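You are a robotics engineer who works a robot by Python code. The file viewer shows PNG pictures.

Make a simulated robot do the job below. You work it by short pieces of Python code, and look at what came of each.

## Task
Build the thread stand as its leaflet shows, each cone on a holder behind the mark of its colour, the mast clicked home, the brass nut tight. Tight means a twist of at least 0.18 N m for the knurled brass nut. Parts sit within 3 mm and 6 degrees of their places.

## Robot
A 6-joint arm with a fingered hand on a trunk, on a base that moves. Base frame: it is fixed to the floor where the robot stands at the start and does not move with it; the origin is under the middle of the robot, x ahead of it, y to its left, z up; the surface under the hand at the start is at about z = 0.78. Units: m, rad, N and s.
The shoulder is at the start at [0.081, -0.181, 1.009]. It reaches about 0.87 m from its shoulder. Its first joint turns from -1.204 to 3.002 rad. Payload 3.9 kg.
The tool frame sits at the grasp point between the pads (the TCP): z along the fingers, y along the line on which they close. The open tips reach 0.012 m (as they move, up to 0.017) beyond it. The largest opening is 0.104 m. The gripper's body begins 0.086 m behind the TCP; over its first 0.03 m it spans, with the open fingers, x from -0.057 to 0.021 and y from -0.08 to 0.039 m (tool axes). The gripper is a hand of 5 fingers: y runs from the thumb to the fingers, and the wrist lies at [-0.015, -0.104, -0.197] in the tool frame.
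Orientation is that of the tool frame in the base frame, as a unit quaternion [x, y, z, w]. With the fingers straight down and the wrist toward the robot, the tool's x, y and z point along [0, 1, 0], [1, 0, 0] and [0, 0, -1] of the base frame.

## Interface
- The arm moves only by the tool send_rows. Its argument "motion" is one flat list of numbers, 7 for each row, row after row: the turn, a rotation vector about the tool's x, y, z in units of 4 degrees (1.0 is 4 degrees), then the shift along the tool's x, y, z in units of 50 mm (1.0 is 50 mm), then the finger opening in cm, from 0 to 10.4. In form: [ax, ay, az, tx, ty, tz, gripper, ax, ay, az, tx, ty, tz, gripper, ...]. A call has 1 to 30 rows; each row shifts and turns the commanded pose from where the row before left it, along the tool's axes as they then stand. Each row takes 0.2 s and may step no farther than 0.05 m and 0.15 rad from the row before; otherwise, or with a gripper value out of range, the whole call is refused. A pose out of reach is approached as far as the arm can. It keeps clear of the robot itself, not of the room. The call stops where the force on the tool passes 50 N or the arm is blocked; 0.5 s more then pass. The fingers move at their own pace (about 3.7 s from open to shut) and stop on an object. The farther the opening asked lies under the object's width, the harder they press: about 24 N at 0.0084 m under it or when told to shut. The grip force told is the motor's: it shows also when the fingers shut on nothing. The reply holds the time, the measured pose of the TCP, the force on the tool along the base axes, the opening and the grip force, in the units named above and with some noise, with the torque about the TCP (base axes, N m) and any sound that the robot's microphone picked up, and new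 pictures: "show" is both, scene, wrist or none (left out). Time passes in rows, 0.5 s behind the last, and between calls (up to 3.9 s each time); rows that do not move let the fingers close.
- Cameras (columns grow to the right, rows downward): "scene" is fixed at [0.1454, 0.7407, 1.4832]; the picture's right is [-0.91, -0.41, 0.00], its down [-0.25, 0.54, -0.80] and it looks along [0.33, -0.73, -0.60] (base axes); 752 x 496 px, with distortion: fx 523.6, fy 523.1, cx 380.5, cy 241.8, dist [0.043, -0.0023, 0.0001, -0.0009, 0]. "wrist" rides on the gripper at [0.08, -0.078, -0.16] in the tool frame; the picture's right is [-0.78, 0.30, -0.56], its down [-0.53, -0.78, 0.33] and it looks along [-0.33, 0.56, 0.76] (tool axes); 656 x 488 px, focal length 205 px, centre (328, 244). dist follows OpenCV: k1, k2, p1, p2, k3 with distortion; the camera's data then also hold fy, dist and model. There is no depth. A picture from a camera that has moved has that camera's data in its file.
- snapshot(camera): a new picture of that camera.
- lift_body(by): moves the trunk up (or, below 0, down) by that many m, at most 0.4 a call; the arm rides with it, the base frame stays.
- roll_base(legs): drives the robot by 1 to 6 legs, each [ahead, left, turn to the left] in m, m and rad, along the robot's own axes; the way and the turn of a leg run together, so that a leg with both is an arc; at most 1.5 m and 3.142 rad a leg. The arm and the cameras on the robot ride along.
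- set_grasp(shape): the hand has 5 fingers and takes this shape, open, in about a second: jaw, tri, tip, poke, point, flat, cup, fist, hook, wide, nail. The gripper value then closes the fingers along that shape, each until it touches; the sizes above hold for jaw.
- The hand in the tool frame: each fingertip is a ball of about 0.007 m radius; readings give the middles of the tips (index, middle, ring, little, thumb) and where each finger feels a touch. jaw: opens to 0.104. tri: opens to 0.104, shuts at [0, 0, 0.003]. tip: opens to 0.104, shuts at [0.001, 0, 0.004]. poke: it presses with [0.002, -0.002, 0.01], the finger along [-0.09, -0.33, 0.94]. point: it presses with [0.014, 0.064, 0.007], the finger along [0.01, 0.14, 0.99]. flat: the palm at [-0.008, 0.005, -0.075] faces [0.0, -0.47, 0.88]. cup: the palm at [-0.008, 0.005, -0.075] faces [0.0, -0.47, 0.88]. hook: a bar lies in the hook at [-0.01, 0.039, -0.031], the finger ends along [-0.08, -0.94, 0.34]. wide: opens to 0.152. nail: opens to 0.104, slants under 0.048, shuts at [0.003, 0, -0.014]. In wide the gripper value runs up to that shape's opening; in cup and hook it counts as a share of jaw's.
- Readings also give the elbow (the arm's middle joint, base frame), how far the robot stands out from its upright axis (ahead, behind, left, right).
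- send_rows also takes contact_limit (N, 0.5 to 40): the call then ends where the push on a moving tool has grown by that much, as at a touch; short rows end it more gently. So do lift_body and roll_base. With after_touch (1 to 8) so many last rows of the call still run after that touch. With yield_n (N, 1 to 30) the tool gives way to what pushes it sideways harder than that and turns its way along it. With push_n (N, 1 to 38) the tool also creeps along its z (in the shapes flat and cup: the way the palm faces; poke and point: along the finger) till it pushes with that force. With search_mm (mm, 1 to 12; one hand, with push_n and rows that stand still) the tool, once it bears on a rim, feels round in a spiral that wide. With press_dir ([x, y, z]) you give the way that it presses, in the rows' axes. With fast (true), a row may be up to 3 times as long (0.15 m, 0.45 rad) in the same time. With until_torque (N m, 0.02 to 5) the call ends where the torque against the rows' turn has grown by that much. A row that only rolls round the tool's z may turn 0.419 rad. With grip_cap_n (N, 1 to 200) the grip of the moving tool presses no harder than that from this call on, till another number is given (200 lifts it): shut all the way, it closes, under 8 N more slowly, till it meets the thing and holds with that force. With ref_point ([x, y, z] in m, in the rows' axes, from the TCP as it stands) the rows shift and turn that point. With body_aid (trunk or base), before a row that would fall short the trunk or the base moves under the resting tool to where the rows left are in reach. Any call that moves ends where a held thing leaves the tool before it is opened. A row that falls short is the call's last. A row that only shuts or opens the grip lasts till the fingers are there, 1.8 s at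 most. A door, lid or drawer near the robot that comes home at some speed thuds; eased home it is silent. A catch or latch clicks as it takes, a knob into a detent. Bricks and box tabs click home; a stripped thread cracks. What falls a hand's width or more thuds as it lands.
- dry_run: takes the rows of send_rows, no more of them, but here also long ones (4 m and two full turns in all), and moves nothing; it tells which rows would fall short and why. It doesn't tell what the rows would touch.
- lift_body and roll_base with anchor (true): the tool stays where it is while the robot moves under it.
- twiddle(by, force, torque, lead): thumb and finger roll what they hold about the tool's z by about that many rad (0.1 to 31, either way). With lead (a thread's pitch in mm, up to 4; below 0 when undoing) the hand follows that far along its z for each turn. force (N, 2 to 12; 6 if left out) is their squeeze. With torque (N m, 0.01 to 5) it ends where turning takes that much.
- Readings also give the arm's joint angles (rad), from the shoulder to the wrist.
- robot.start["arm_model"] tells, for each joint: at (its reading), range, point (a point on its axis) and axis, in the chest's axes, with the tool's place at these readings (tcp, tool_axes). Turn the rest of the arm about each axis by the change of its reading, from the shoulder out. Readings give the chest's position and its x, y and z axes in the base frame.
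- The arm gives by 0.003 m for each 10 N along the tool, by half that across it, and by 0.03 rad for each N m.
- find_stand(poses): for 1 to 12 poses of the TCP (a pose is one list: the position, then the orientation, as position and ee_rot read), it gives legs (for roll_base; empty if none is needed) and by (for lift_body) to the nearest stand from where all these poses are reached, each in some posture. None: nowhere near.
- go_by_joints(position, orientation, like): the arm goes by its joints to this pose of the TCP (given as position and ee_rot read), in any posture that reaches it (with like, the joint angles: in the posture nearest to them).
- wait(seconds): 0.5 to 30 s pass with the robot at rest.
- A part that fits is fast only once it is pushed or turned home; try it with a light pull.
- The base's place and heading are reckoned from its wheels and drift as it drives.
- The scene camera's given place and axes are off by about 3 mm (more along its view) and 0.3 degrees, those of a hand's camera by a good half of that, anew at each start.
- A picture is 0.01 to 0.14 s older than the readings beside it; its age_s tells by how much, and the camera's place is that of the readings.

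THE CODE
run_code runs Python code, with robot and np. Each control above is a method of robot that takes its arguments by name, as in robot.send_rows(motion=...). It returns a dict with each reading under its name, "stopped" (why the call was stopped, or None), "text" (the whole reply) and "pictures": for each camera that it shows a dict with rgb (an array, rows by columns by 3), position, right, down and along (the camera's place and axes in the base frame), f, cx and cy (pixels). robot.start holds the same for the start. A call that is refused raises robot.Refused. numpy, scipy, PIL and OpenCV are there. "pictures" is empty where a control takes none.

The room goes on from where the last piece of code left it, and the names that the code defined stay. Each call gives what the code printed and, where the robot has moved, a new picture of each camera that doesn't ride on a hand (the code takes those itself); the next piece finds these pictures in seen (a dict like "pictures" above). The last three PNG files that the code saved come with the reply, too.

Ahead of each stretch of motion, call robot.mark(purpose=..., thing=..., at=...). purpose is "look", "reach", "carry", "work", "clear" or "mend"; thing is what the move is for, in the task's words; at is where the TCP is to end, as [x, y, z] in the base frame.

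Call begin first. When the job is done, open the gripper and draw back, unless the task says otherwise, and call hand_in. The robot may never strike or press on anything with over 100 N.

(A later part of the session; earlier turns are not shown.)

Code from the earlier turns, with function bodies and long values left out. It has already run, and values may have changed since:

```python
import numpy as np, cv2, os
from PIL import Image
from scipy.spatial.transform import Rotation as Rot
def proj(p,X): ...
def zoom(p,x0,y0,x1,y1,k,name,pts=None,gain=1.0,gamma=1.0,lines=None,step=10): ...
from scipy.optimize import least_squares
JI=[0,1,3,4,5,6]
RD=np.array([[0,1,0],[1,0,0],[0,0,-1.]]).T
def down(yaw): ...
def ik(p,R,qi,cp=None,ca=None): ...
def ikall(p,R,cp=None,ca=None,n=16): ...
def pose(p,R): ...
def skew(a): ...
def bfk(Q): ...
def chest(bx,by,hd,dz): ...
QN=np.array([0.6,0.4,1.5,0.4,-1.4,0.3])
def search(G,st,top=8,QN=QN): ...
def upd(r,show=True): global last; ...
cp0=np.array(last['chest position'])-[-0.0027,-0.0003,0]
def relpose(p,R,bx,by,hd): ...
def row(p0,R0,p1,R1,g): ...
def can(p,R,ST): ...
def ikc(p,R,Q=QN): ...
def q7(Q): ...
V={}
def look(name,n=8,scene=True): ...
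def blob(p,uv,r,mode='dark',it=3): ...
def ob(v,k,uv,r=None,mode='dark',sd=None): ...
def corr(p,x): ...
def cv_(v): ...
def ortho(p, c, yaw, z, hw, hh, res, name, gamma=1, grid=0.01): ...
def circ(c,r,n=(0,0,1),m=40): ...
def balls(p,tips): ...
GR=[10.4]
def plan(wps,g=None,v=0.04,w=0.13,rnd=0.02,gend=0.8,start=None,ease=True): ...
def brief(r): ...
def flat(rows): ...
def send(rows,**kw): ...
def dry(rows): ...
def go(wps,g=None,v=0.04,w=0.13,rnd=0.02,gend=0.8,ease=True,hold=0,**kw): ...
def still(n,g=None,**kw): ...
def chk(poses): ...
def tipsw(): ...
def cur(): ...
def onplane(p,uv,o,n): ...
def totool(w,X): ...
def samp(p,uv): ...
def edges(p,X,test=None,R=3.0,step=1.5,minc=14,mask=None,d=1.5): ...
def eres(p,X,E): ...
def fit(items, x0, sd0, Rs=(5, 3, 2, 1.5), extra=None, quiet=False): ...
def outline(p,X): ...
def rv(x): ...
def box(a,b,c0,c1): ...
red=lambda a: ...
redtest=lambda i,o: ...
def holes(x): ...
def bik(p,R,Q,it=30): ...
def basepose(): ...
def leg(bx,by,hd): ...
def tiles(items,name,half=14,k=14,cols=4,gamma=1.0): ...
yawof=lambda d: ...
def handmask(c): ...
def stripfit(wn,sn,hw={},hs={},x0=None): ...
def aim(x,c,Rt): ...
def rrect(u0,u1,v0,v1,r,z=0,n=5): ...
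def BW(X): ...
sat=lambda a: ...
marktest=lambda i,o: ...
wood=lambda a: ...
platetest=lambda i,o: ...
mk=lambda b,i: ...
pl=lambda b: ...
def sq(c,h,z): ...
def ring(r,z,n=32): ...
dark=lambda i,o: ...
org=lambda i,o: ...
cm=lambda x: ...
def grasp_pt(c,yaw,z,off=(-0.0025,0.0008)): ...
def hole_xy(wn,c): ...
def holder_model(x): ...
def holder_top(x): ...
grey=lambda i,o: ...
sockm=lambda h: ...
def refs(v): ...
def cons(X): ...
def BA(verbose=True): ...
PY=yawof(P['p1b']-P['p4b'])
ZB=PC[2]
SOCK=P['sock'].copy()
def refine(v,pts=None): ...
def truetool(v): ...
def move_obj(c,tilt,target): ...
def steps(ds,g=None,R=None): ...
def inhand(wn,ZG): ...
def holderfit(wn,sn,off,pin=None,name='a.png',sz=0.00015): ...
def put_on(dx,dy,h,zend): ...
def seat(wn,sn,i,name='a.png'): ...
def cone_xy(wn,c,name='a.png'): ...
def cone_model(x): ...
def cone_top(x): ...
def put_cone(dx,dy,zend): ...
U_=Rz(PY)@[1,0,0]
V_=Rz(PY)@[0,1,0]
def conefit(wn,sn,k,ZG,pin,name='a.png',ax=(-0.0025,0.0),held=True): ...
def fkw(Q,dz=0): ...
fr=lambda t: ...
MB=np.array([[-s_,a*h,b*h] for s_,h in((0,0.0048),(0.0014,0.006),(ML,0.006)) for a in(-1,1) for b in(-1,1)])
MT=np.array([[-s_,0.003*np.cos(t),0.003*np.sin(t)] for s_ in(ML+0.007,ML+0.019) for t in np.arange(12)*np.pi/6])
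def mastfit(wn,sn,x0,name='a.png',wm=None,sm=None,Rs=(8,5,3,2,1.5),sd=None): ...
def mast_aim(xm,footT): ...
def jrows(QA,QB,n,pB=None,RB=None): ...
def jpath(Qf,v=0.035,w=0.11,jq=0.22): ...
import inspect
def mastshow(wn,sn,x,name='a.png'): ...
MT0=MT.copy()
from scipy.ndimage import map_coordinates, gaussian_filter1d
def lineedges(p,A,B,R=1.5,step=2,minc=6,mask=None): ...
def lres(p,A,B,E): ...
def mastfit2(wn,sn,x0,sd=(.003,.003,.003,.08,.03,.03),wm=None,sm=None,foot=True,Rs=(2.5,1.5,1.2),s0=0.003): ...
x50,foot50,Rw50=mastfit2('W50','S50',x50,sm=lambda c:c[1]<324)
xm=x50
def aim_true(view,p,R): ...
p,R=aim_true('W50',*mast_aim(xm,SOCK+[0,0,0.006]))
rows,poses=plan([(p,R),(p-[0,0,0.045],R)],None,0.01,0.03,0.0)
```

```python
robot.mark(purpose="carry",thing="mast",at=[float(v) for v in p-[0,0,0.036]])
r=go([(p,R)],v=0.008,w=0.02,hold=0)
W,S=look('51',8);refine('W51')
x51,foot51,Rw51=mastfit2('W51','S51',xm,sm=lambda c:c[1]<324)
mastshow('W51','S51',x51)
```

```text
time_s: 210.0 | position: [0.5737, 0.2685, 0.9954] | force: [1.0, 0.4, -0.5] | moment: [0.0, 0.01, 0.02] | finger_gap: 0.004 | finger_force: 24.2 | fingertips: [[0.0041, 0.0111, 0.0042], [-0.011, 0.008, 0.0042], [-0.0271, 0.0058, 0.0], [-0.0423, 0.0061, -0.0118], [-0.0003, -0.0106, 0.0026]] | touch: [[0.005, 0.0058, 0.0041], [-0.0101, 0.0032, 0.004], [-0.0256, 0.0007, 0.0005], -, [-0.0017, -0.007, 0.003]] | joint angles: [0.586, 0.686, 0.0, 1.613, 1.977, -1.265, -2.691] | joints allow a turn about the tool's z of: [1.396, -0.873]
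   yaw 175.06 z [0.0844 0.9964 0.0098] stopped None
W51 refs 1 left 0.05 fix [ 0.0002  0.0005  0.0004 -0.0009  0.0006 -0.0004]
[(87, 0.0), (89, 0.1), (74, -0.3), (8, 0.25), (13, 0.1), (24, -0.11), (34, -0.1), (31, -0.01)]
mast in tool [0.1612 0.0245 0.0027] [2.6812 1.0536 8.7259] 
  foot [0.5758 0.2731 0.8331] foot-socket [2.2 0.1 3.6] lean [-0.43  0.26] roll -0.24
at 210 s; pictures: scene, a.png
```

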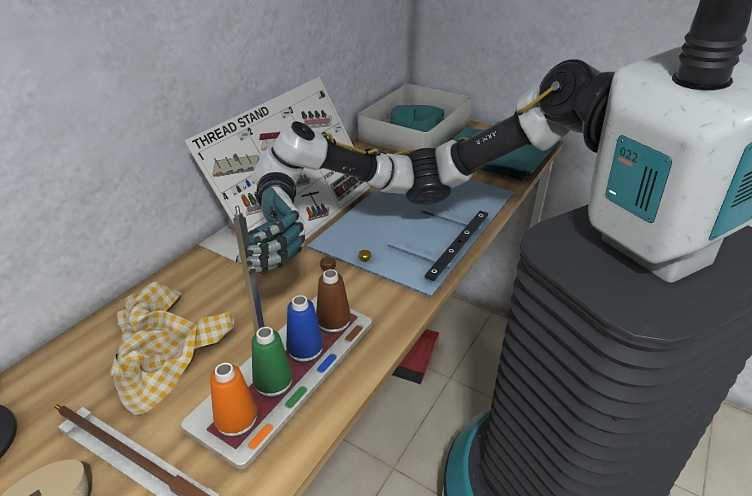

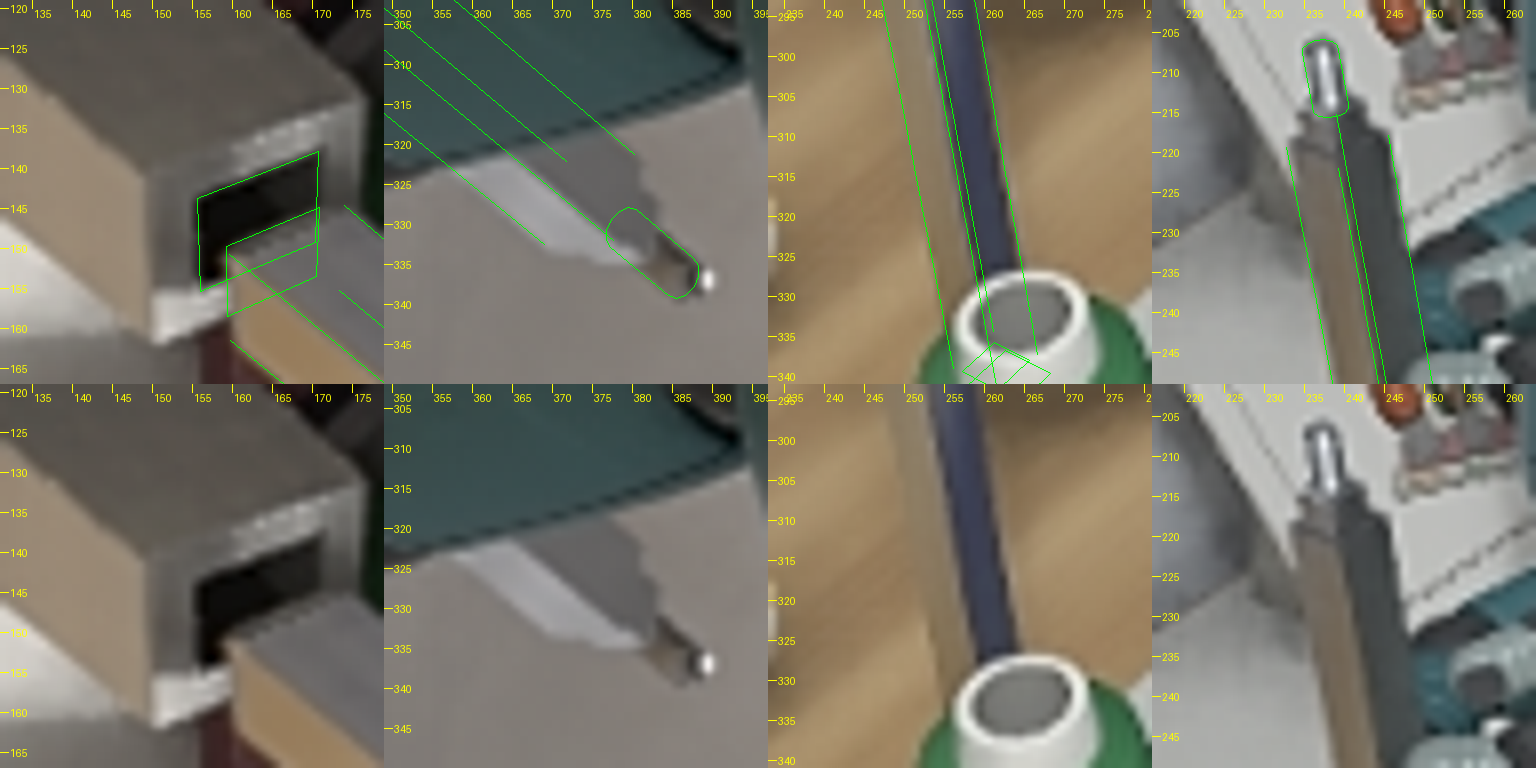

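```python
r=send(steps([(-1.5,0,-0.3),(-0.6,0,-1.2),(0,0,-2),(0,0,-2),(0,0,-2.5),(0,0,-3),(0,0,-4),(0,0,-4)]),contact_limit=4)
W,S=look('52',6)
zoom(cv_('W52'),120,100,230,200,8,'a.png')
```

```text
time_s: 212.0 | position: [0.5726, 0.2687, 0.9757] | force: [-0.6, 0.0, -0.8] | moment: [-0.03, 0.01, 0.02] | finger_gap: 0.004 | finger_force: 24.1 | fingertips: [[0.0041, 0.0111, 0.0042], [-0.011, 0.008, 0.0042], [-0.0271, 0.0058, 0.0], [-0.0423, 0.0061, -0.0118], [-0.001, -0.0102, 0.0017]] | touch: [[0.0053, 0.0061, 0.0042], [-0.011, 0.0047, 0.0041], [-0.0263, 0.0009, -0.0005], -, [-0.0004, -0.0063, 0.0035]] | joint angles: [0.564, 0.67, 0.0, 1.592, 1.974, -1.267, -2.735] | joints allow a turn about the tool's z of: [1.396, -0.873]
   yaw 175.42 z [0.0784 0.9969 0.0092] stopped None
at 212 s; pictures: scene, a.png
```

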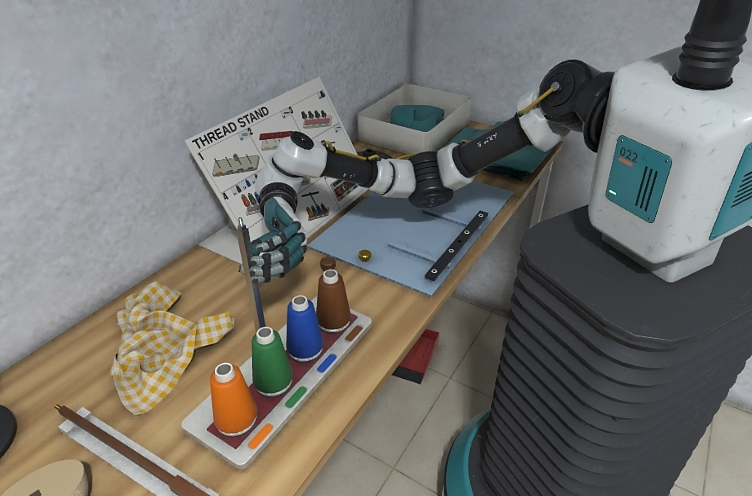

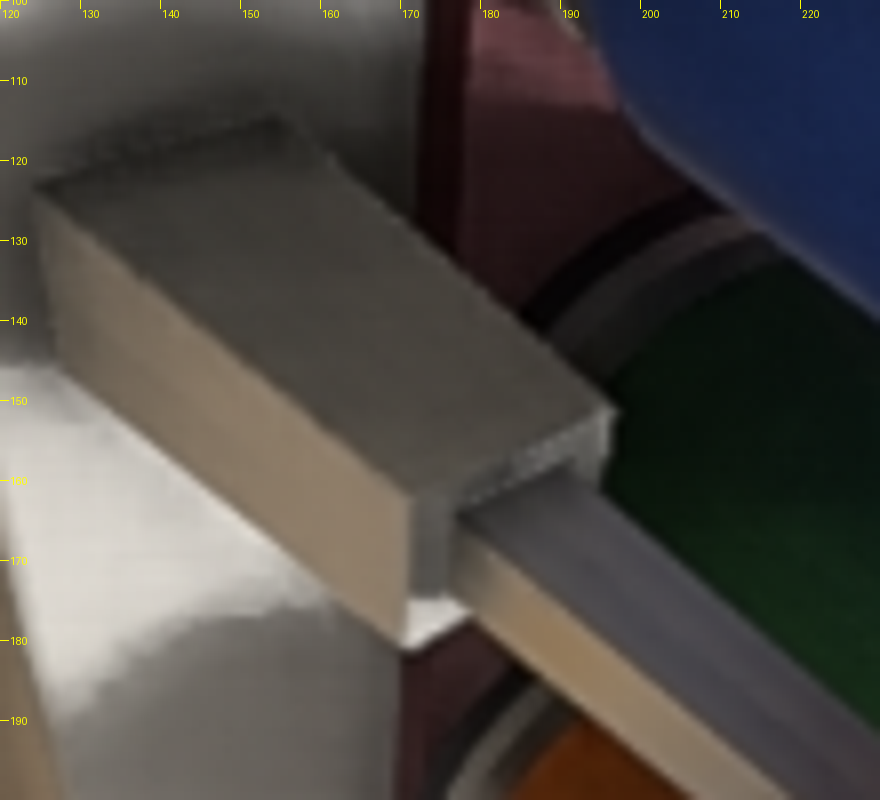

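```python
robot.mark(purpose="work",thing="mast",at=[0.5726,0.2687,0.956])
r=send(steps([(0,0,-3)]*3+[(0,0,-2)]*9),contact_limit=16)
print(r['text'])
```

```text
time_s: 214.8 | position: [0.5737, 0.2704, 0.9534] | force: [0.1, 0.1, 10.0] | moment: [0.01, 0.07, -0.02] | finger_gap: 0.0034 | finger_force: 24.2 | fingertips: [[0.0041, 0.0111, 0.0042], [-0.012, 0.0076, 0.0039], [-0.0271, 0.0058, 0.0], [-0.0423, 0.0061, -0.0118], [-0.0032, -0.0121, 0.0031]] | touch: [[0.0047, 0.006, 0.004], [-0.0119, 0.0029, 0.0036], [-0.026, 0.0008, 0.0001], -, [-0.0031, -0.0072, 0.0036]] | joint angles: [0.545, 0.642, 0.0, 1.546, 1.974, -1.278, -2.803] | joints allow a turn about the tool's z of: [1.571, -0.698] | heard: snap
   yaw 175.25 z [0.0794 0.9966 0.0214] stopped None
time_s: 214.8
position: [0.5737, 0.2704, 0.9534]
ee_rot: [-0.514, 0.475, 0.442, 0.562]
force: [0.1, 0.1, 10.0]
moment: [0.01, 0.07, -0.02]
finger_gap: 0.0034
finger_force: 24.2
shape: jaw
fingertips: [[0.0041, 0.0111, 0.0042], [-0.012, 0.0076, 0.0039], [-0.0271, 0.0058, 0.0], [-0.0423, 0.0061, -0.0118], [-0.0032, -0.0121, 0.0031]]
touch: [[0.0047, 0.006, 0.004], [-0.0119, 0.0029, 0.0036], [-0.026, 0.0008, 0.0001], -, [-0.0031, -0.0072, 0.0036]]
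joint angles: [0.545, 0.642, 0.0, 1.546, 1.974, -1.278, -2.803]
elbow: [0.4392, -0.165, 0.9351]
joints allow a turn about the tool's z of: [1.571, -0.698]
trunk travel left (down, up): [-0.267, 0.19]
robot x, y, heading: [0.0308, -0.0805, 0.939]
stands out: [0.624, 0.304, 0.295, 0.47]
chest position: [0.0299, -0.0859, 1.1623]
chest axes: [[0.5877, 0.8034, -0.0959], [-0.8069, 0.5906, 0.0029], [0.059, 0.0756, 0.9954]]
heard: snap
at 215 s; pictures: scene
```

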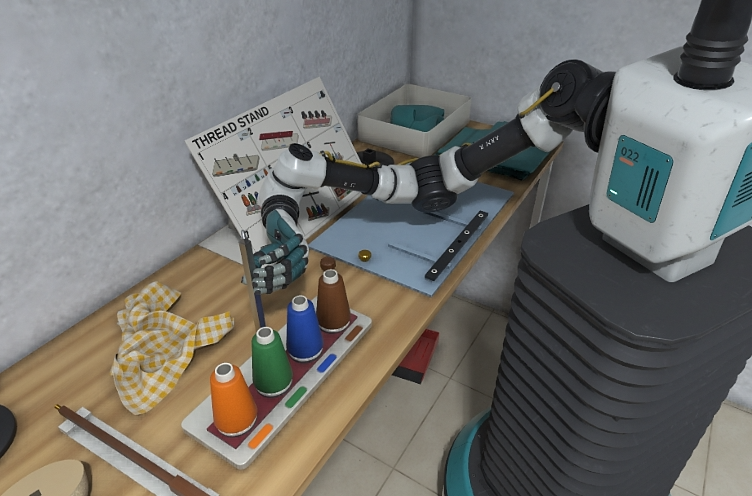

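```python
W,S=look('53',6)
r=send(steps([(0,0,2.5),(0,0,2.5),(0,0,1.7),(0,0,0),(0,0,0)]))
print(r.get('mean_force'),[k for k in r if k!='pictures'])
W,S=look('54',6)
tiles([(cv_('S53'),(246,240)),(cv_('S54'),(246,240)),(cv_('W53'),(210,190)),(cv_('W54'),(210,190))],'a.png',half=20,k=9)
```

```text
time_s: 215.9 | position: [0.5728, 0.2702, 0.9548] | force: [1.5, 0.8, -1.3] | mean force: [0.45, 1.39, -0.8] | moment: [0.03, 0.04, -0.01] | finger_gap: 0.0038 | finger_force: 23.8 | fingertips: [[0.0041, 0.0111, 0.0042], [-0.012, 0.0076, 0.0039], [-0.0279, 0.0058, 0.0001], [-0.0423, 0.0061, -0.0118], [-0.0024, -0.0114, 0.0028]] | touch: [[0.0038, 0.0057, 0.0035], [-0.0114, 0.0019, 0.0043], [-0.0275, 0.0008, 0.0001], -, [-0.002, -0.0068, 0.0025]] | joint angles: [0.543, 0.649, 0.0, 1.56, 1.97, -1.274, -2.787] | joints allow a turn about the tool's z of: [1.571, -0.698]
   yaw 175.12 z [0.0834 0.9965 0.0105] stopped None
None ['stopped', 'text', 'time_s', 'position', 'ee_rot', 'force', 'mean force', 'moment', 'finger_gap', 'finger_force', 'shape', 'fingertips', 'touch', 'joint angles', 'elbow', "joints allow a turn about the tool's z of", 'trunk travel left (down, up)', 'robot x, y, heading', 'stands out', 'chest position', 'chest axes']
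at 216 s; pictures: scene, a.png
```

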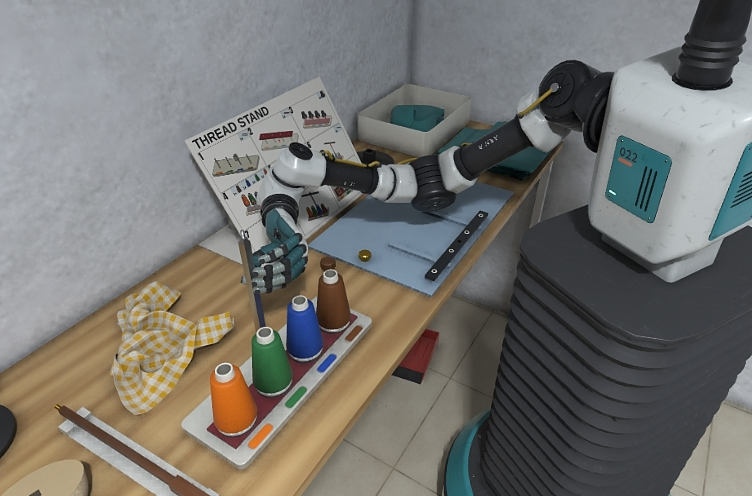

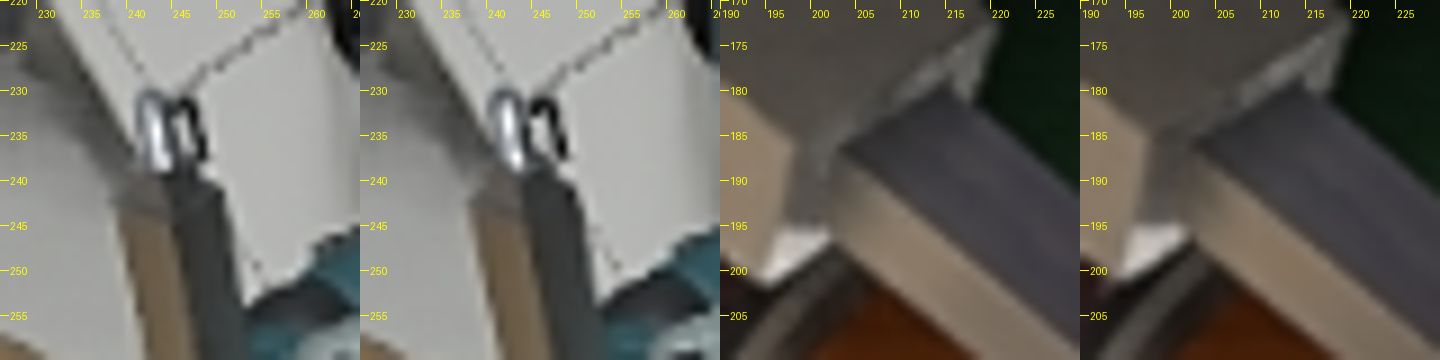

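```python
r=send(steps([(0,0,1.0),(0,0,1.0),(0,0,0),(0,0,0),(0,0,0)]))
W,S=look('55',6)
tiles([(cv_('S53'),(246,240)),(cv_('S55'),(246,240)),(cv_('W53'),(210,190)),(cv_('W55'),(210,190))],'a.png',half=20,k=9)
```

```text
time_s: 217.0 | position: [0.5734, 0.2704, 0.9548] | force: [0.9, 1.9, -6.7] | mean force: [0.09, 1.58, -6.13] | moment: [-0.03, -0.02, 0.01] | finger_gap: 0.0039 | finger_force: 24.1 | fingertips: [[0.0041, 0.0111, 0.0042], [-0.012, 0.0076, 0.0039], [-0.0279, 0.0058, 0.0001], [-0.0423, 0.0061, -0.0118], [-0.0006, -0.0116, 0.0039]] | touch: [[0.0047, 0.0058, 0.0042], [-0.0111, 0.0036, 0.0044], [-0.0269, 0.0011, 0.0002], -, [-0.001, -0.0071, 0.0033]] | joint angles: [0.541, 0.653, 0.0, 1.566, 1.972, -1.272, -2.782] | joints allow a turn about the tool's z of: [1.396, -0.698]
   yaw 175.24 z [0.0814 0.9966 0.0105] stopped None
at 217 s; pictures: scene, a.png
```

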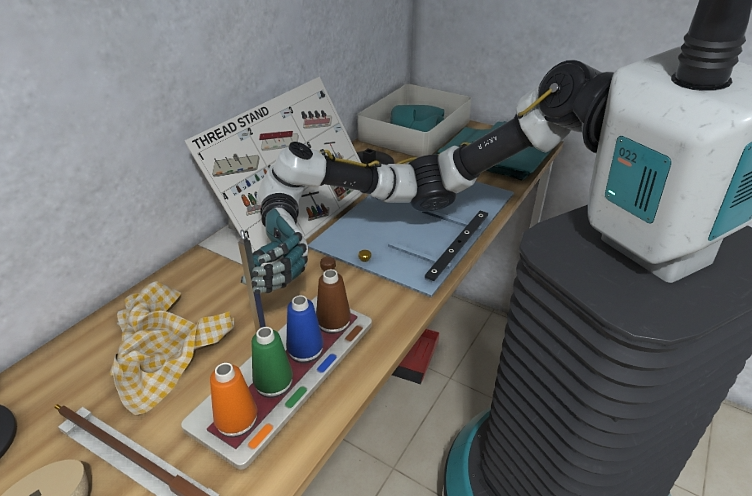

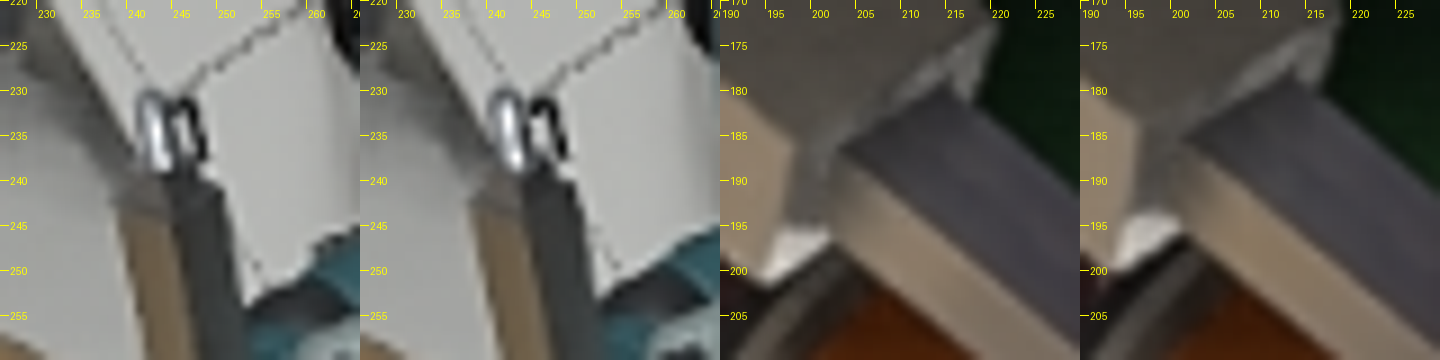

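```python
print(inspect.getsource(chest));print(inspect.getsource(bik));print(RD,QN,cp0,JI)
def ikst(st,p,R,Q):
    c,C=chest(*st);Q,e,sv,mg=bik(((np.array(p)-c)@C)[None],(C.T@R)[None],np.array(Q)[None],40);return np.round(Q[0],2),round(float(e[0]),3),round(float(sv[0]),3),round(float(mg[0]),2)
st0=(0.032,-0.082,np.radians(53.8))
print(chest(*st0,0))
for dz in (0,-0.04,-0.1,-0.175):
  print('dz',dz)
  for nm,p_ in (('barpick',[0.370,-0.167,0.80]),('barup',[0.370,-0.167,0.90]),('barplace',[0.5736,0.2731,1.04]),('barabove',[0.5736,0.2731,1.08]),('nut',[0.539,-0.042,0.80])):
    for yw in (PY,PY+90,PY+180):
        print(nm,round(yw),ikst((*st0,dz),p_,down(yw),QN),ikst((*st0,dz),p_,down(yw),[0.8,0.3,1.5,1.9,1.0,-2.5]))
```

```text
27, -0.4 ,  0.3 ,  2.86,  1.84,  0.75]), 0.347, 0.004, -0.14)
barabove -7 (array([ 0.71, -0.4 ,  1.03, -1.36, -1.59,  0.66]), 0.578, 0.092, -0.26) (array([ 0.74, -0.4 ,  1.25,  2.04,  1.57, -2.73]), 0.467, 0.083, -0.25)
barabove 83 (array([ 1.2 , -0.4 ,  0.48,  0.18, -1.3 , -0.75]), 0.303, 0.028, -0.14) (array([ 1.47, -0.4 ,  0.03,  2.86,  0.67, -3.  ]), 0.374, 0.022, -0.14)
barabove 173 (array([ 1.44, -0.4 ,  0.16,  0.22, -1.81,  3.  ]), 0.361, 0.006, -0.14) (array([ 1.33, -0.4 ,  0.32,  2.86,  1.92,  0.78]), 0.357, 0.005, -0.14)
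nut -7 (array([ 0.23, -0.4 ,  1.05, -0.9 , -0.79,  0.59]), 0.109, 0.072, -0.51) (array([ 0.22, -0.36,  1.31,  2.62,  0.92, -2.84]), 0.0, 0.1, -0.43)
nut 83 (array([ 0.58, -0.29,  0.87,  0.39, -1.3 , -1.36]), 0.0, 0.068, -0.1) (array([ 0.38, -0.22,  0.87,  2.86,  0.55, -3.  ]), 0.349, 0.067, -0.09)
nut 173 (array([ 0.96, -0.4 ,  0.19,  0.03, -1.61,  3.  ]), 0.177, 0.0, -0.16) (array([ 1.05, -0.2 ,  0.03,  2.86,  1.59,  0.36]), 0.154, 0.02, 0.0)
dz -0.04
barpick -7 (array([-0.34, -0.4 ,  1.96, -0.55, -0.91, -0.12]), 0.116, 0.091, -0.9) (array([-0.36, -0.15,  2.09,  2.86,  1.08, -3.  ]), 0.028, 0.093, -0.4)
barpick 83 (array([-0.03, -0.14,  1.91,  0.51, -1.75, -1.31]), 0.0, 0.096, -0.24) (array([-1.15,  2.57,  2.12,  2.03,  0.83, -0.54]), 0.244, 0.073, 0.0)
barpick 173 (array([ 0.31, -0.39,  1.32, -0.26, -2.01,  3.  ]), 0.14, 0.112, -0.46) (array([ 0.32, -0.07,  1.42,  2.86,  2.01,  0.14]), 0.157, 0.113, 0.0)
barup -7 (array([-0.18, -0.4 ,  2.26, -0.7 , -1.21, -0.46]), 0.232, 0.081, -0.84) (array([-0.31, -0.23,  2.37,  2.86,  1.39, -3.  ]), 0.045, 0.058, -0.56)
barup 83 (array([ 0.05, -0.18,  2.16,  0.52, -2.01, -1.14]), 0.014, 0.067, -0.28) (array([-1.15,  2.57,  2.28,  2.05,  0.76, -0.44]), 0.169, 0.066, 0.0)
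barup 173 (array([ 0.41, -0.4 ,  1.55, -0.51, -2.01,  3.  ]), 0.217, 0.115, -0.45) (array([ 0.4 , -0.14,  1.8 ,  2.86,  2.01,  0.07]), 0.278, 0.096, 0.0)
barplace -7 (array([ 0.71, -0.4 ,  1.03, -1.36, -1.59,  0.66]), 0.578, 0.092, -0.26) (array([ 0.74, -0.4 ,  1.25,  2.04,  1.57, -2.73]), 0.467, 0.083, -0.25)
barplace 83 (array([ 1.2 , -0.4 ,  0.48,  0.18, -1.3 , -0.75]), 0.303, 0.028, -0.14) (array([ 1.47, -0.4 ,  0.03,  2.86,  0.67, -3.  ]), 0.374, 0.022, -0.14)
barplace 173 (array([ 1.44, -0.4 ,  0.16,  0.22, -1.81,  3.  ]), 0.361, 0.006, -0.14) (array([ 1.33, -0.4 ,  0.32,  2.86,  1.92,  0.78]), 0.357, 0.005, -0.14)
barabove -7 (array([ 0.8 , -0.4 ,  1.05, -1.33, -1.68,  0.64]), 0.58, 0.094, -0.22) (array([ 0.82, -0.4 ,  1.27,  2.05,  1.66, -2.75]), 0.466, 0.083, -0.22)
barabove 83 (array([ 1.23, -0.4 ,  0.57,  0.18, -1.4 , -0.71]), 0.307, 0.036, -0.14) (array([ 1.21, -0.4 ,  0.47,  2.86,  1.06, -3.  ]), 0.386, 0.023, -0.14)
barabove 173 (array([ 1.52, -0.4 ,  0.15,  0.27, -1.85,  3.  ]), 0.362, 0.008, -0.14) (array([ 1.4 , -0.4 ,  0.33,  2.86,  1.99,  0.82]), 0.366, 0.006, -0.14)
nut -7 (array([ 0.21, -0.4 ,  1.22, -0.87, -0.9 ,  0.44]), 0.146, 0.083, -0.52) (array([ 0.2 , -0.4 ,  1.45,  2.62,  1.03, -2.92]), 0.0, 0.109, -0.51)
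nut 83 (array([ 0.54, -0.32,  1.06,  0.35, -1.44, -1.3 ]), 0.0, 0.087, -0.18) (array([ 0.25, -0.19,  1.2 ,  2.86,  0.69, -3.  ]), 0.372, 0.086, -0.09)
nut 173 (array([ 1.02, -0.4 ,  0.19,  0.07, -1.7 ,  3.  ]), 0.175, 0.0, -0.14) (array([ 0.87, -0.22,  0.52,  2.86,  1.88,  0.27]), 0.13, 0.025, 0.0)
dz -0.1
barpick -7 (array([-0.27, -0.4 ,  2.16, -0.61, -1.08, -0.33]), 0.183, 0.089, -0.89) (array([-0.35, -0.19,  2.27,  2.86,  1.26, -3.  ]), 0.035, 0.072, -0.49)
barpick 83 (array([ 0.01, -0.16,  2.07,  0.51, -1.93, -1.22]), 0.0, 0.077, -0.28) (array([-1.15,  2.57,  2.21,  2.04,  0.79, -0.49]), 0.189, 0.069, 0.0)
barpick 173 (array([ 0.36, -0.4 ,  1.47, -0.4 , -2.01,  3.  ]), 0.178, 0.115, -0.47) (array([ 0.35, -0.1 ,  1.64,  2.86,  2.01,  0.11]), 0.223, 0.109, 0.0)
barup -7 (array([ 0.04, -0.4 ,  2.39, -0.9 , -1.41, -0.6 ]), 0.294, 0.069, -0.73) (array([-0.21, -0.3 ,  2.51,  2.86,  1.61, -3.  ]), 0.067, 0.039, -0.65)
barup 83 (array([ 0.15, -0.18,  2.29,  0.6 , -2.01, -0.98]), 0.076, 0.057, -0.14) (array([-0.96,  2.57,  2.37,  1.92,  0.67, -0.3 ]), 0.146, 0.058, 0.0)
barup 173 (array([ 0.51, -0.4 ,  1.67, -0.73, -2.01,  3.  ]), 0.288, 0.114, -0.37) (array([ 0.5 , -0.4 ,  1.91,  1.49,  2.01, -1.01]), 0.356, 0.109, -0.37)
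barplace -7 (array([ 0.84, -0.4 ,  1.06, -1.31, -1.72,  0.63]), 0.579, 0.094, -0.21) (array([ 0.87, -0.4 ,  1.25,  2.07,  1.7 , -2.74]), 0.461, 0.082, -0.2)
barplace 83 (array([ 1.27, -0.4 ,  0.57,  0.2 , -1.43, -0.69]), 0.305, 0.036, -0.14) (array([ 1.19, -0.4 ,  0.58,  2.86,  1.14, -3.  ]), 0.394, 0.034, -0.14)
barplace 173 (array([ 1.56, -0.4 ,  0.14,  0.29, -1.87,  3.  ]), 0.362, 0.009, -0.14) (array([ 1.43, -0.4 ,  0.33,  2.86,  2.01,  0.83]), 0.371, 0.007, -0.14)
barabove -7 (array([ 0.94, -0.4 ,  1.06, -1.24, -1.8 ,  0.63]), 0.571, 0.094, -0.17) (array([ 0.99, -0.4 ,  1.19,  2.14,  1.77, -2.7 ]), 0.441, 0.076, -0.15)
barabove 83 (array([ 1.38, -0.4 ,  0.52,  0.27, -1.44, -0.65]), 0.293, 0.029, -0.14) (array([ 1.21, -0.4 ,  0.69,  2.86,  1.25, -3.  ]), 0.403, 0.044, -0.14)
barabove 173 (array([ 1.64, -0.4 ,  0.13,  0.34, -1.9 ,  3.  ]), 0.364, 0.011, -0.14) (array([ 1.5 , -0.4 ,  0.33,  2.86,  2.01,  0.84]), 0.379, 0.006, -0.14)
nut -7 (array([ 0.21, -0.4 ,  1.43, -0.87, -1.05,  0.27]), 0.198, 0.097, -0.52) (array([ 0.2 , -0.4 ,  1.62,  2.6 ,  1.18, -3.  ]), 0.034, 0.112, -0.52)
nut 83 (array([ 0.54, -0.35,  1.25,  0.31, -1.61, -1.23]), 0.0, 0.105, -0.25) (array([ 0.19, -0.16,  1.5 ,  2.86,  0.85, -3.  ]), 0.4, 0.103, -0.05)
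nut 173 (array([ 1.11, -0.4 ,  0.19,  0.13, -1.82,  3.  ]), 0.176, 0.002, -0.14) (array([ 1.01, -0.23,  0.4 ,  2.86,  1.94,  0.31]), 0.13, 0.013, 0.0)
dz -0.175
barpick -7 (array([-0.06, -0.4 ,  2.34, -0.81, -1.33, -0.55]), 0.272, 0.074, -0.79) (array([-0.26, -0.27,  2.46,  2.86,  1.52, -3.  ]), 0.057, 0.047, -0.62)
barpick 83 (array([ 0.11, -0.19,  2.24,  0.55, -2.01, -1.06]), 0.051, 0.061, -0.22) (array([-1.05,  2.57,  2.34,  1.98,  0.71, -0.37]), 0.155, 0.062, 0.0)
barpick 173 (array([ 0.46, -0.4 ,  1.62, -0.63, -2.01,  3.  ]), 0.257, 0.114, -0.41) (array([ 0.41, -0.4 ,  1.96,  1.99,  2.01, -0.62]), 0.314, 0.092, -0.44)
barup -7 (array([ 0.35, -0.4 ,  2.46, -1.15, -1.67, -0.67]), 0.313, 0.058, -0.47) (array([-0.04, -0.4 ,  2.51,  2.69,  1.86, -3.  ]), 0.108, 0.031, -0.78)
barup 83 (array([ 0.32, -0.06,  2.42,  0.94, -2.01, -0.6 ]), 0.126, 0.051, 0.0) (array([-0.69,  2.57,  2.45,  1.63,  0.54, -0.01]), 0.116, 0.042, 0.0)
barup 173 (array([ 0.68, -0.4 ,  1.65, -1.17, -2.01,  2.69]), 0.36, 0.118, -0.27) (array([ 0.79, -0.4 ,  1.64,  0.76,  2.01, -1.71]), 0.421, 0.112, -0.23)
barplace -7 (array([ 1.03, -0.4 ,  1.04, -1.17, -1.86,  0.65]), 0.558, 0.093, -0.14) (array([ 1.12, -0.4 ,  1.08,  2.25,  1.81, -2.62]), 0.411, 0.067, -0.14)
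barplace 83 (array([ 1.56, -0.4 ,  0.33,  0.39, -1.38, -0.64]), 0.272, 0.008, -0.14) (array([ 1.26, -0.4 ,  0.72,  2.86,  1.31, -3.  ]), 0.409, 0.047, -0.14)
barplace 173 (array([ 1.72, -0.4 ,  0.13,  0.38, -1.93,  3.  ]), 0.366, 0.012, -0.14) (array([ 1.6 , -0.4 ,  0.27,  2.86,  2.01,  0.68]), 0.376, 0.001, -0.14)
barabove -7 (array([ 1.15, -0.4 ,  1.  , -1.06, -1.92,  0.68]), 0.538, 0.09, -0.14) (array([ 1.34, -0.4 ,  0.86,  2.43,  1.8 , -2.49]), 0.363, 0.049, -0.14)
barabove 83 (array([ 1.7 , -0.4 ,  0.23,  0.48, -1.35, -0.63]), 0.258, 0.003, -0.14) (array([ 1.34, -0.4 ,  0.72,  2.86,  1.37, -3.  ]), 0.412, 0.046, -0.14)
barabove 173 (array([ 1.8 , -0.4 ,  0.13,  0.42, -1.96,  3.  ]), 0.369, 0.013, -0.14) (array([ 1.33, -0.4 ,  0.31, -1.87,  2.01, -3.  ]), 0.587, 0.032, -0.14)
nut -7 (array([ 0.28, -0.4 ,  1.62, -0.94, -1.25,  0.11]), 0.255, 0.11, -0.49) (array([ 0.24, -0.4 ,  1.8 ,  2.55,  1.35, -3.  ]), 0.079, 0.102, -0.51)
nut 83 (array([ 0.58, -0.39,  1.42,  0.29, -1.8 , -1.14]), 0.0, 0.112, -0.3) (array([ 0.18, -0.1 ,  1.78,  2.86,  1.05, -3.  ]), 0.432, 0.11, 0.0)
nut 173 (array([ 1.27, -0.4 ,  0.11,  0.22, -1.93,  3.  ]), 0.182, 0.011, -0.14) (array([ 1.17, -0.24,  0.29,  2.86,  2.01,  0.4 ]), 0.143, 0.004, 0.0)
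at 217 s; pictures: none, as the robot has not moved
```

```python
print(QN,cp0)
st0=(0.032,-0.082,53.8)
for dz in (0,-0.05,-0.1):
  print('dz',dz)
  for nm,p_ in (('barpick',[0.370,-0.167,0.80]),('barup',[0.370,-0.167,0.86]),('barplace',[0.5736,0.2731,1.04]),('barabove',[0.5736,0.2731,1.08]),('nut',[0.539,-0.042,0.80])):
    for yw in (PY,PY+60):
        if yw!=PY and nm in('barpick','barup'): continue
        a=ikst((*st0,dz),p_,down(yw),QN);print(nm,round(yw),*a)
```

```text
[ 0.6  0.4  1.5  0.4 -1.4  0.3] [-0.0286 -0.0041  1.3389]
dz 0
barpick -7 [-0.85  0.04  2.05 -0.66 -0.99  1.42] 0.0 0.09 -0.01
barup -7 [-0.91  0.05  2.27 -0.61 -1.13  1.31] 0.0 0.084 -0.01
barplace -7 [ 0.77 -0.19  1.15 -0.73 -1.62  1.03] 0.0 0.108 0.18
barplace 53 [ 0.65 -0.01  1.51 -0.02 -1.51  0.02] 0.0 0.129 0.39
barabove -7 [ 0.83 -0.2   1.19 -0.73 -1.7   0.98] 0.0 0.111 0.2
barabove 53 [ 0.71 -0.01  1.55 -0.02 -1.61  0.02] 0.0 0.127 0.39
nut -7 [-0.23  0.22  1.72 -0.39 -1.22  1.24] 0.0 0.113 0.37
nut 53 [-0.42  0.58  1.82  0.4  -0.74  0.23] 0.0 0.094 0.69
dz -0.05
barpick -7 [-0.9   0.05  2.24 -0.61 -1.1   1.33] 0.0 0.089 -0.01
barup -7 [-0.93  0.05  2.45 -0.57 -1.25  1.22] 0.0 0.061 0.0
barplace -7 [ 0.84 -0.2   1.19 -0.73 -1.71  0.96] 0.0 0.111 0.2
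barplace 53 [ 0.73 -0.01  1.55 -0.02 -1.63  0.02] 0.0 0.127 0.37
barabove -7 [ 0.91 -0.2   1.21 -0.74 -1.78  0.92] 0.0 0.112 0.2
barabove 53 [ 0.8  -0.01  1.56 -0.02 -1.72  0.01] 0.0 0.125 0.29
nut -7 [-0.24  0.26  1.89 -0.34 -1.37  1.19] 0.0 0.105 0.45
nut 53 [-0.49  0.73  1.98  0.4  -0.79  0.41] 0.0 0.08 0.54
dz -0.1
barpick -7 [-0.93  0.05  2.41 -0.58 -1.23  1.24] 0.0 0.065 0.0
barup -7 [-0.93  0.06  2.51 -0.54 -1.4   1.14] 0.051 0.053 0.0
barplace -7 [ 0.93 -0.2   1.21 -0.74 -1.8   0.91] 0.0 0.112 0.2
barplace 53 [ 0.82 -0.01  1.56 -0.02 -1.74  0.01] 0.0 0.124 0.27
barabove -7 [ 1.01 -0.2   1.2  -0.74 -1.86  0.87] 0.0 0.111 0.15
barabove 53 [ 0.91 -0.01  1.56 -0.02 -1.82  0.01] 0.0 0.123 0.19
nut -7 [-0.23  0.31  2.04 -0.29 -1.53  1.15] 0.0 0.088 0.47
nut 53 [-0.61  0.99  2.11  0.37 -0.76  0.7 ] 0.0 0.039 0.41
at 217 s; pictures: none, as the robot has not moved
```

```python
for yb in (PY,PY+180):
    G={'bp':([0.370,-0.167,0.80],[yb]),'bu':([0.375,-0.16,0.85],[yb]),'bm':([0.47,0.0,1.0],[yb]),'bl':([0.5736,0.2731,1.04],[yb]),'ba':([0.5736,0.2731,1.08],[yb]),'nut':([0.539,-0.042,0.80],[PY,20,50]),'nl':([0.5736,0.2731,1.06],[20,50])}
    print('yaw',yb);search(G,[(0.032,-0.082,h,dz) for h in (10,20,25,30,35,40,45,53.8,60,70) for dz in (0.0,-0.03,-0.06)],6)
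    search(G,[(0.032,-0.082,53.8,dz) for dz in (0.0,-0.03,-0.06)],3)
    search(G,[(x,y,h,0) for h in (10,20,30,40,50,60) for x in (-0.05,0,0.032) for y in (-0.082,-0.04,0,0.05)],4)
print(robot.find_stand(poses=[pose([0.370,-0.167,0.80],down(PY)),pose([0.370,-0.167,0.86],down(PY)),pose([0.5736,0.2731,1.04],down(PY)),pose([0.5736,0.2731,1.08],down(PY))]))
```

```text
yaw -7.386389163346956
['bp', 'bu', 'bm', 'bl', 'ba', 'nut', 'nl']
[ 0.03 -0.08 60.    0.  ] [0.06 0.1  0.1  0.31 0.24 0.44 0.4 ] [0, 0, 0, 0, 0, 0, 1]
[ 0.03 -0.08 70.    0.  ] [ 0.09  0.02 -0.    0.18  0.1   0.38  0.36] [0, 0, 0, 0, 0, 0, 1]
[ 0.03 -0.08 60.   -0.03] [ 0.08  0.12 -0.01  0.25  0.18  0.41  0.33] [0, 0, 0, 0, 0, 0, 1]
[ 0.03 -0.08 53.8  -0.06] [-0.01 -0.    0.    0.2   0.2   0.41  0.31] [0, 0, 0, 0, 0, 0, 1]
[ 0.03 -0.08 70.   -0.03] [ 0.03 -0.01 -0.03  0.12  0.05  0.31  0.3 ] [0, 0, 0, 0, 0, 0, 1]
[ 0.03 -0.08 60.   -0.06] [ 0.1   0.06 -0.04  0.2   0.13  0.35  0.26] [0, 0, 0, 0, 0, 0, 1]
['bp', 'bu', 'bm', 'bl', 'ba', 'nut', 'nl']
[ 0.03 -0.08 53.8  -0.06] [-0.01 -0.    0.    0.2   0.2   0.41  0.31] [0, 0, 0, 0, 0, 0, 1]
[ 0.03 -0.08 53.8  -0.03] [-0.01 -0.01 -0.09  0.19  0.2   0.42  0.38] [0, 0, 0, 0, 0, 1, 1]
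[ 0.03 -0.08 53.8   0.  ] [-0.01 -0.01 -0.13  0.18  0.2   0.43  0.38] [0, 0, 0, 0, 0, 1, 1]
['bp', 'bu', 'bm', 'bl', 'ba', 'nut', 'nl']
[-0.05 -0.08 50.    0.  ] [0.41 0.32 0.2  0.27 0.29 0.46 0.41] [0, 0, 0, 0, 0, 0, 1]
[-0.05  0.   40.    0.  ] [0.38 0.28 0.25 0.18 0.18 0.45 0.36] [0, 0, 0, 0, 0, 0, 1]
[-0.05 -0.04 50.    0.  ] [0.36 0.26 0.17 0.33 0.32 0.46 0.47] [0, 0, 0, 0, 0, 0, 1]
[ 0.   -0.04 50.    0.  ] [0.28 0.24 0.17 0.23 0.23 0.45 0.43] [0, 0, 0, 0, 0, 0, 1]
yaw 172.61361083665304
['bp', 'bu', 'bm', 'bl', 'ba', 'nut', 'nl']
[ 0.03 -0.08 53.8  -0.03] [ 0.2  -0.   -0.01 -0.03 -0.03  0.42  0.38] [0, 0, 0, 0, 0, 1, 1]
[ 0.03 -0.08 53.8   0.  ] [ 0.27  0.16 -0.01 -0.03 -0.03  0.43  0.38] [0, 0, 0, 0, 0, 1, 1]
[ 0.03 -0.08 60.   -0.03] [ 0.1  -0.04  0.15 -0.02 -0.03  0.41  0.33] [0, 0, 0, 0, 0, 0, 1]
[ 0.03 -0.08 53.8  -0.06] [ 0.1  -0.03 -0.01 -0.03 -0.05  0.41  0.31] [0, 0, 0, 0, 0, 0, 1]
[ 0.03 -0.08 60.    0.  ] [ 0.22 -0.06  0.18 -0.02 -0.02  0.44  0.4 ] [0, 0, 0, 0, 0, 0, 1]
[ 0.03 -0.08 60.   -0.06] [-0.06 -0.05  0.12 -0.03 -0.04  0.35  0.26] [0, 0, 0, 0, 0, 0, 1]
['bp', 'bu', 'bm', 'bl', 'ba', 'nut', 'nl']
[ 0.03 -0.08 53.8  -0.03] [ 0.2  -0.   -0.01 -0.03 -0.03  0.42  0.38] [0, 0, 0, 0, 0, 1, 1]
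[ 0.03 -0.08 53.8   0.  ] [ 0.27  0.16 -0.01 -0.03 -0.03  0.43  0.38] [0, 0, 0, 0, 0, 1, 1]
[ 0.03 -0.08 53.8  -0.06] [ 0.1  -0.03 -0.01 -0.03 -0.05  0.41  0.31] [0, 0, 0, 0, 0, 0, 1]
['bp', 'bu', 'bm', 'bl', 'ba', 'nut', 'nl']
[ 0.03 -0.04 50.    0.  ] [ 0.26  0.13 -0.02 -0.02 -0.03  0.43  0.36] [0, 0, 0, 0, 0, 1, 1]
[ 0.   -0.04 50.    0.  ] [ 0.27  0.16 -0.04 -0.04 -0.03  0.45  0.43] [0, 0, 0, 0, 0, 0, 1]
[ 0  0 50  0] [ 0.22  0.03  0.05 -0.03 -0.04  0.45  0.39] [0, 0, 0, 0, 0, 0, 1]
[-0.05  0.   50.    0.  ] [ 0.25  0.14 -0.04 -0.05 -0.05  0.46  0.47] [0, 0, 0, 0, 0, 0, 1]
{'stopped': None, 'text': 'legs: None\nby: None', 'legs': None, 'by': None, 'pictures': {}}
at 217 s; pictures: scene
```

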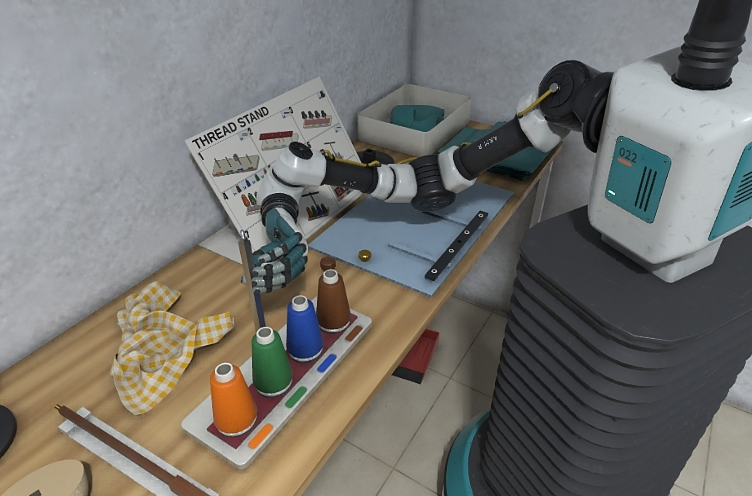

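```python
G={'bp':([0.370,-0.167,0.80],[PY]),'bu':([0.375,-0.16,0.87],[PY]),'bm':([0.47,-0.02,1.0],[PY]),'bm2':([0.52,0.1,1.08],[PY]),'bl':([0.5736,0.2731,1.04],[PY]),'ba':([0.5736,0.2731,1.08],[PY]),'nut':([0.539,-0.042,0.80],[PY,20,50]),'nl':([0.5736,0.2731,1.06],[20,50])}
search(G,[(x,y,h,0) for h in (42,46,50,53.8,58) for x in (-0.09,-0.06,-0.03,0) for y in (-0.11,-0.082,-0.05,-0.02,0.01)],6)
p0,R0=cur()
pw=p0-0.05*V_+[0,0,0.03]
robot.mark(purpose="clear",thing="mast",at=[float(v) for v in pw+[0,0,0.175]])
rows=steps([(0,0,-2)],1.4)+steps([(0,0,0)],2.2)+steps([(0,0,0)],3.0)+steps([(0,0,0)],3.6)
GR[0]=3.6
r2,poses=plan([pw],4.4,v=0.015)
print(dry(rows+r2),chk(poses))
r=send(rows+r2)
W,S=look('56',8)
```

```text
['bp', 'bu', 'bm', 'bm2', 'bl', 'ba', 'nut', 'nl']
[-0.09 -0.02 42.    0.  ] [0.41 0.23 0.27 0.22 0.25 0.26 0.44 0.35] [0, 0, 0, 0, 0, 0, 0, 1]
[-0.09 -0.05 46.    0.  ] [0.42 0.25 0.24 0.21 0.21 0.23 0.45 0.33] [0, 0, 0, 0, 0, 0, 0, 1]
[-0.06 -0.05 42.    0.  ] [0.41 0.29 0.26 0.23 0.2  0.19 0.45 0.34] [0, 0, 0, 0, 0, 0, 0, 1]
[-0.06 -0.02 42.    0.  ] [0.4  0.24 0.24 0.18 0.22 0.22 0.45 0.38] [0, 0, 0, 0, 0, 0, 0, 1]
[-0.03 -0.08 46.    0.  ] [0.24 0.29 0.22 0.19 0.19 0.18 0.44 0.33] [0, 0, 0, 0, 0, 0, 1, 1]
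[-0.06 -0.08 46.    0.  ] [0.41 0.31 0.24 0.21 0.18 0.21 0.45 0.35] [0, 0, 0, 0, 0, 0, 0, 1]
every row is in reach ([0.087, 0.088, 0.087, 0.086, 0.084, 0.084], array([ 0.42,  0.87,  1.69,  2.19, -1.17, -2.79]))
time_s: 220.4 | position: [0.5659, 0.2203, 0.986] | force: [-0.9, 0.6, -0.1] | moment: [0.0, -0.02, -0.01] | finger_gap: 0.0432 | finger_force: 0.0 | fingertips: [[0.0064, 0.0291, 0.0041], [-0.0102, 0.0287, 0.0035], [-0.0273, 0.0288, -0.0005], [-0.0426, 0.0312, -0.0121], [0.0008, -0.0302, 0.0027]] | joint angles: [0.417, 0.874, 0.0, 1.714, 2.185, -1.155, -2.782] | joints allow a turn about the tool's z of: [1.047, -1.047]
   yaw 175.11 z [0.0832 0.9965 0.0126] stopped None
at 220 s; pictures: scene
```

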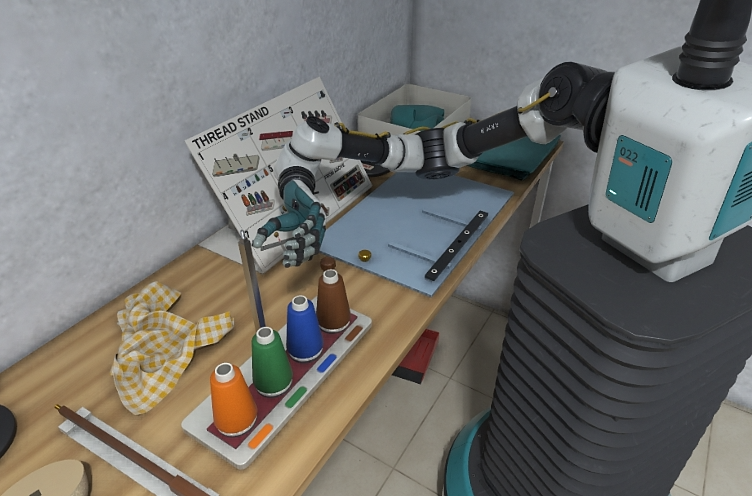

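```python
w=cv_('W56');s=cv_('S56')
MTOP=np.array([SOCK[0],SOCK[1],ZB+0.2415])
def mastlines(c,zs):
    c=np.array([c[0],c[1],0]);L=[]
    def sqw(h,z): return np.array([c+a*h*U_+b*h*V_+[0,0,z] for a,b in((1,1),(1,-1),(-1,-1),(-1,1),(1,1))])
    L=[sqw(.006,zs),sqw(.004,zs+.007)]+[np.array([sqw(.006,zs)[i],sqw(.006,SOCK[2])[i]]) for i in range(4)]+[sqw(.011,SOCK[2])]
    t=np.linspace(0,2*np.pi,17);L+=[c+np.c_[.003*np.cos(t),.003*np.sin(t),0*t+zs+z] for z in(.007,.019)]
    return L
L=mastlines(MTOP,MTOP[2])
tiles([(p,proj(p,[X])[0],L if ov else []) for ov in(1,0) for p,X in((w,MTOP+[0,0,.005]),(w,SOCK),(s,MTOP),(s,SOCK+[0,0,.05]))],'a.png',half=20,k=9)
Image.fromarray(V['W56']['rgb'].astype(np.uint8)).resize((1312,976),Image.BICUBIC).save('b.png')
r=upd(robot.lift_body(by=0.175),False);brief(r);print(r['chest position'],r['chest axes'],r['elbow'],r['trunk travel left (down, up)'])
```

```text
time_s: 223.2 | position: [0.5668, 0.2213, 1.1602] | force: [0.1, -0.5, 0.2] | moment: [-0.02, -0.03, 0.02] | finger_gap: 0.0432 | finger_force: 0.0 | fingertips: [[0.0064, 0.0291, 0.0041], [-0.0102, 0.0287, 0.0035], [-0.0273, 0.0288, -0.0005], [-0.0426, 0.0312, -0.0121], [0.0008, -0.0302, 0.0027]] | joint angles: [0.415, 0.77, 0.0, 1.607, 2.086, -1.244, -2.775]
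   yaw 175.23 z [0.0812 0.9966 0.0125] stopped None
[0.0174, -0.106, 1.3385] [[0.5906, 0.807, -0.0018], [-0.807, 0.5906, 0.0036], [0.0039, -0.0007, 1.0]] [0.4405, -0.2155, 1.1337] [-0.442, 0.015]
at 223 s; pictures: scene, a.png, b.png
```

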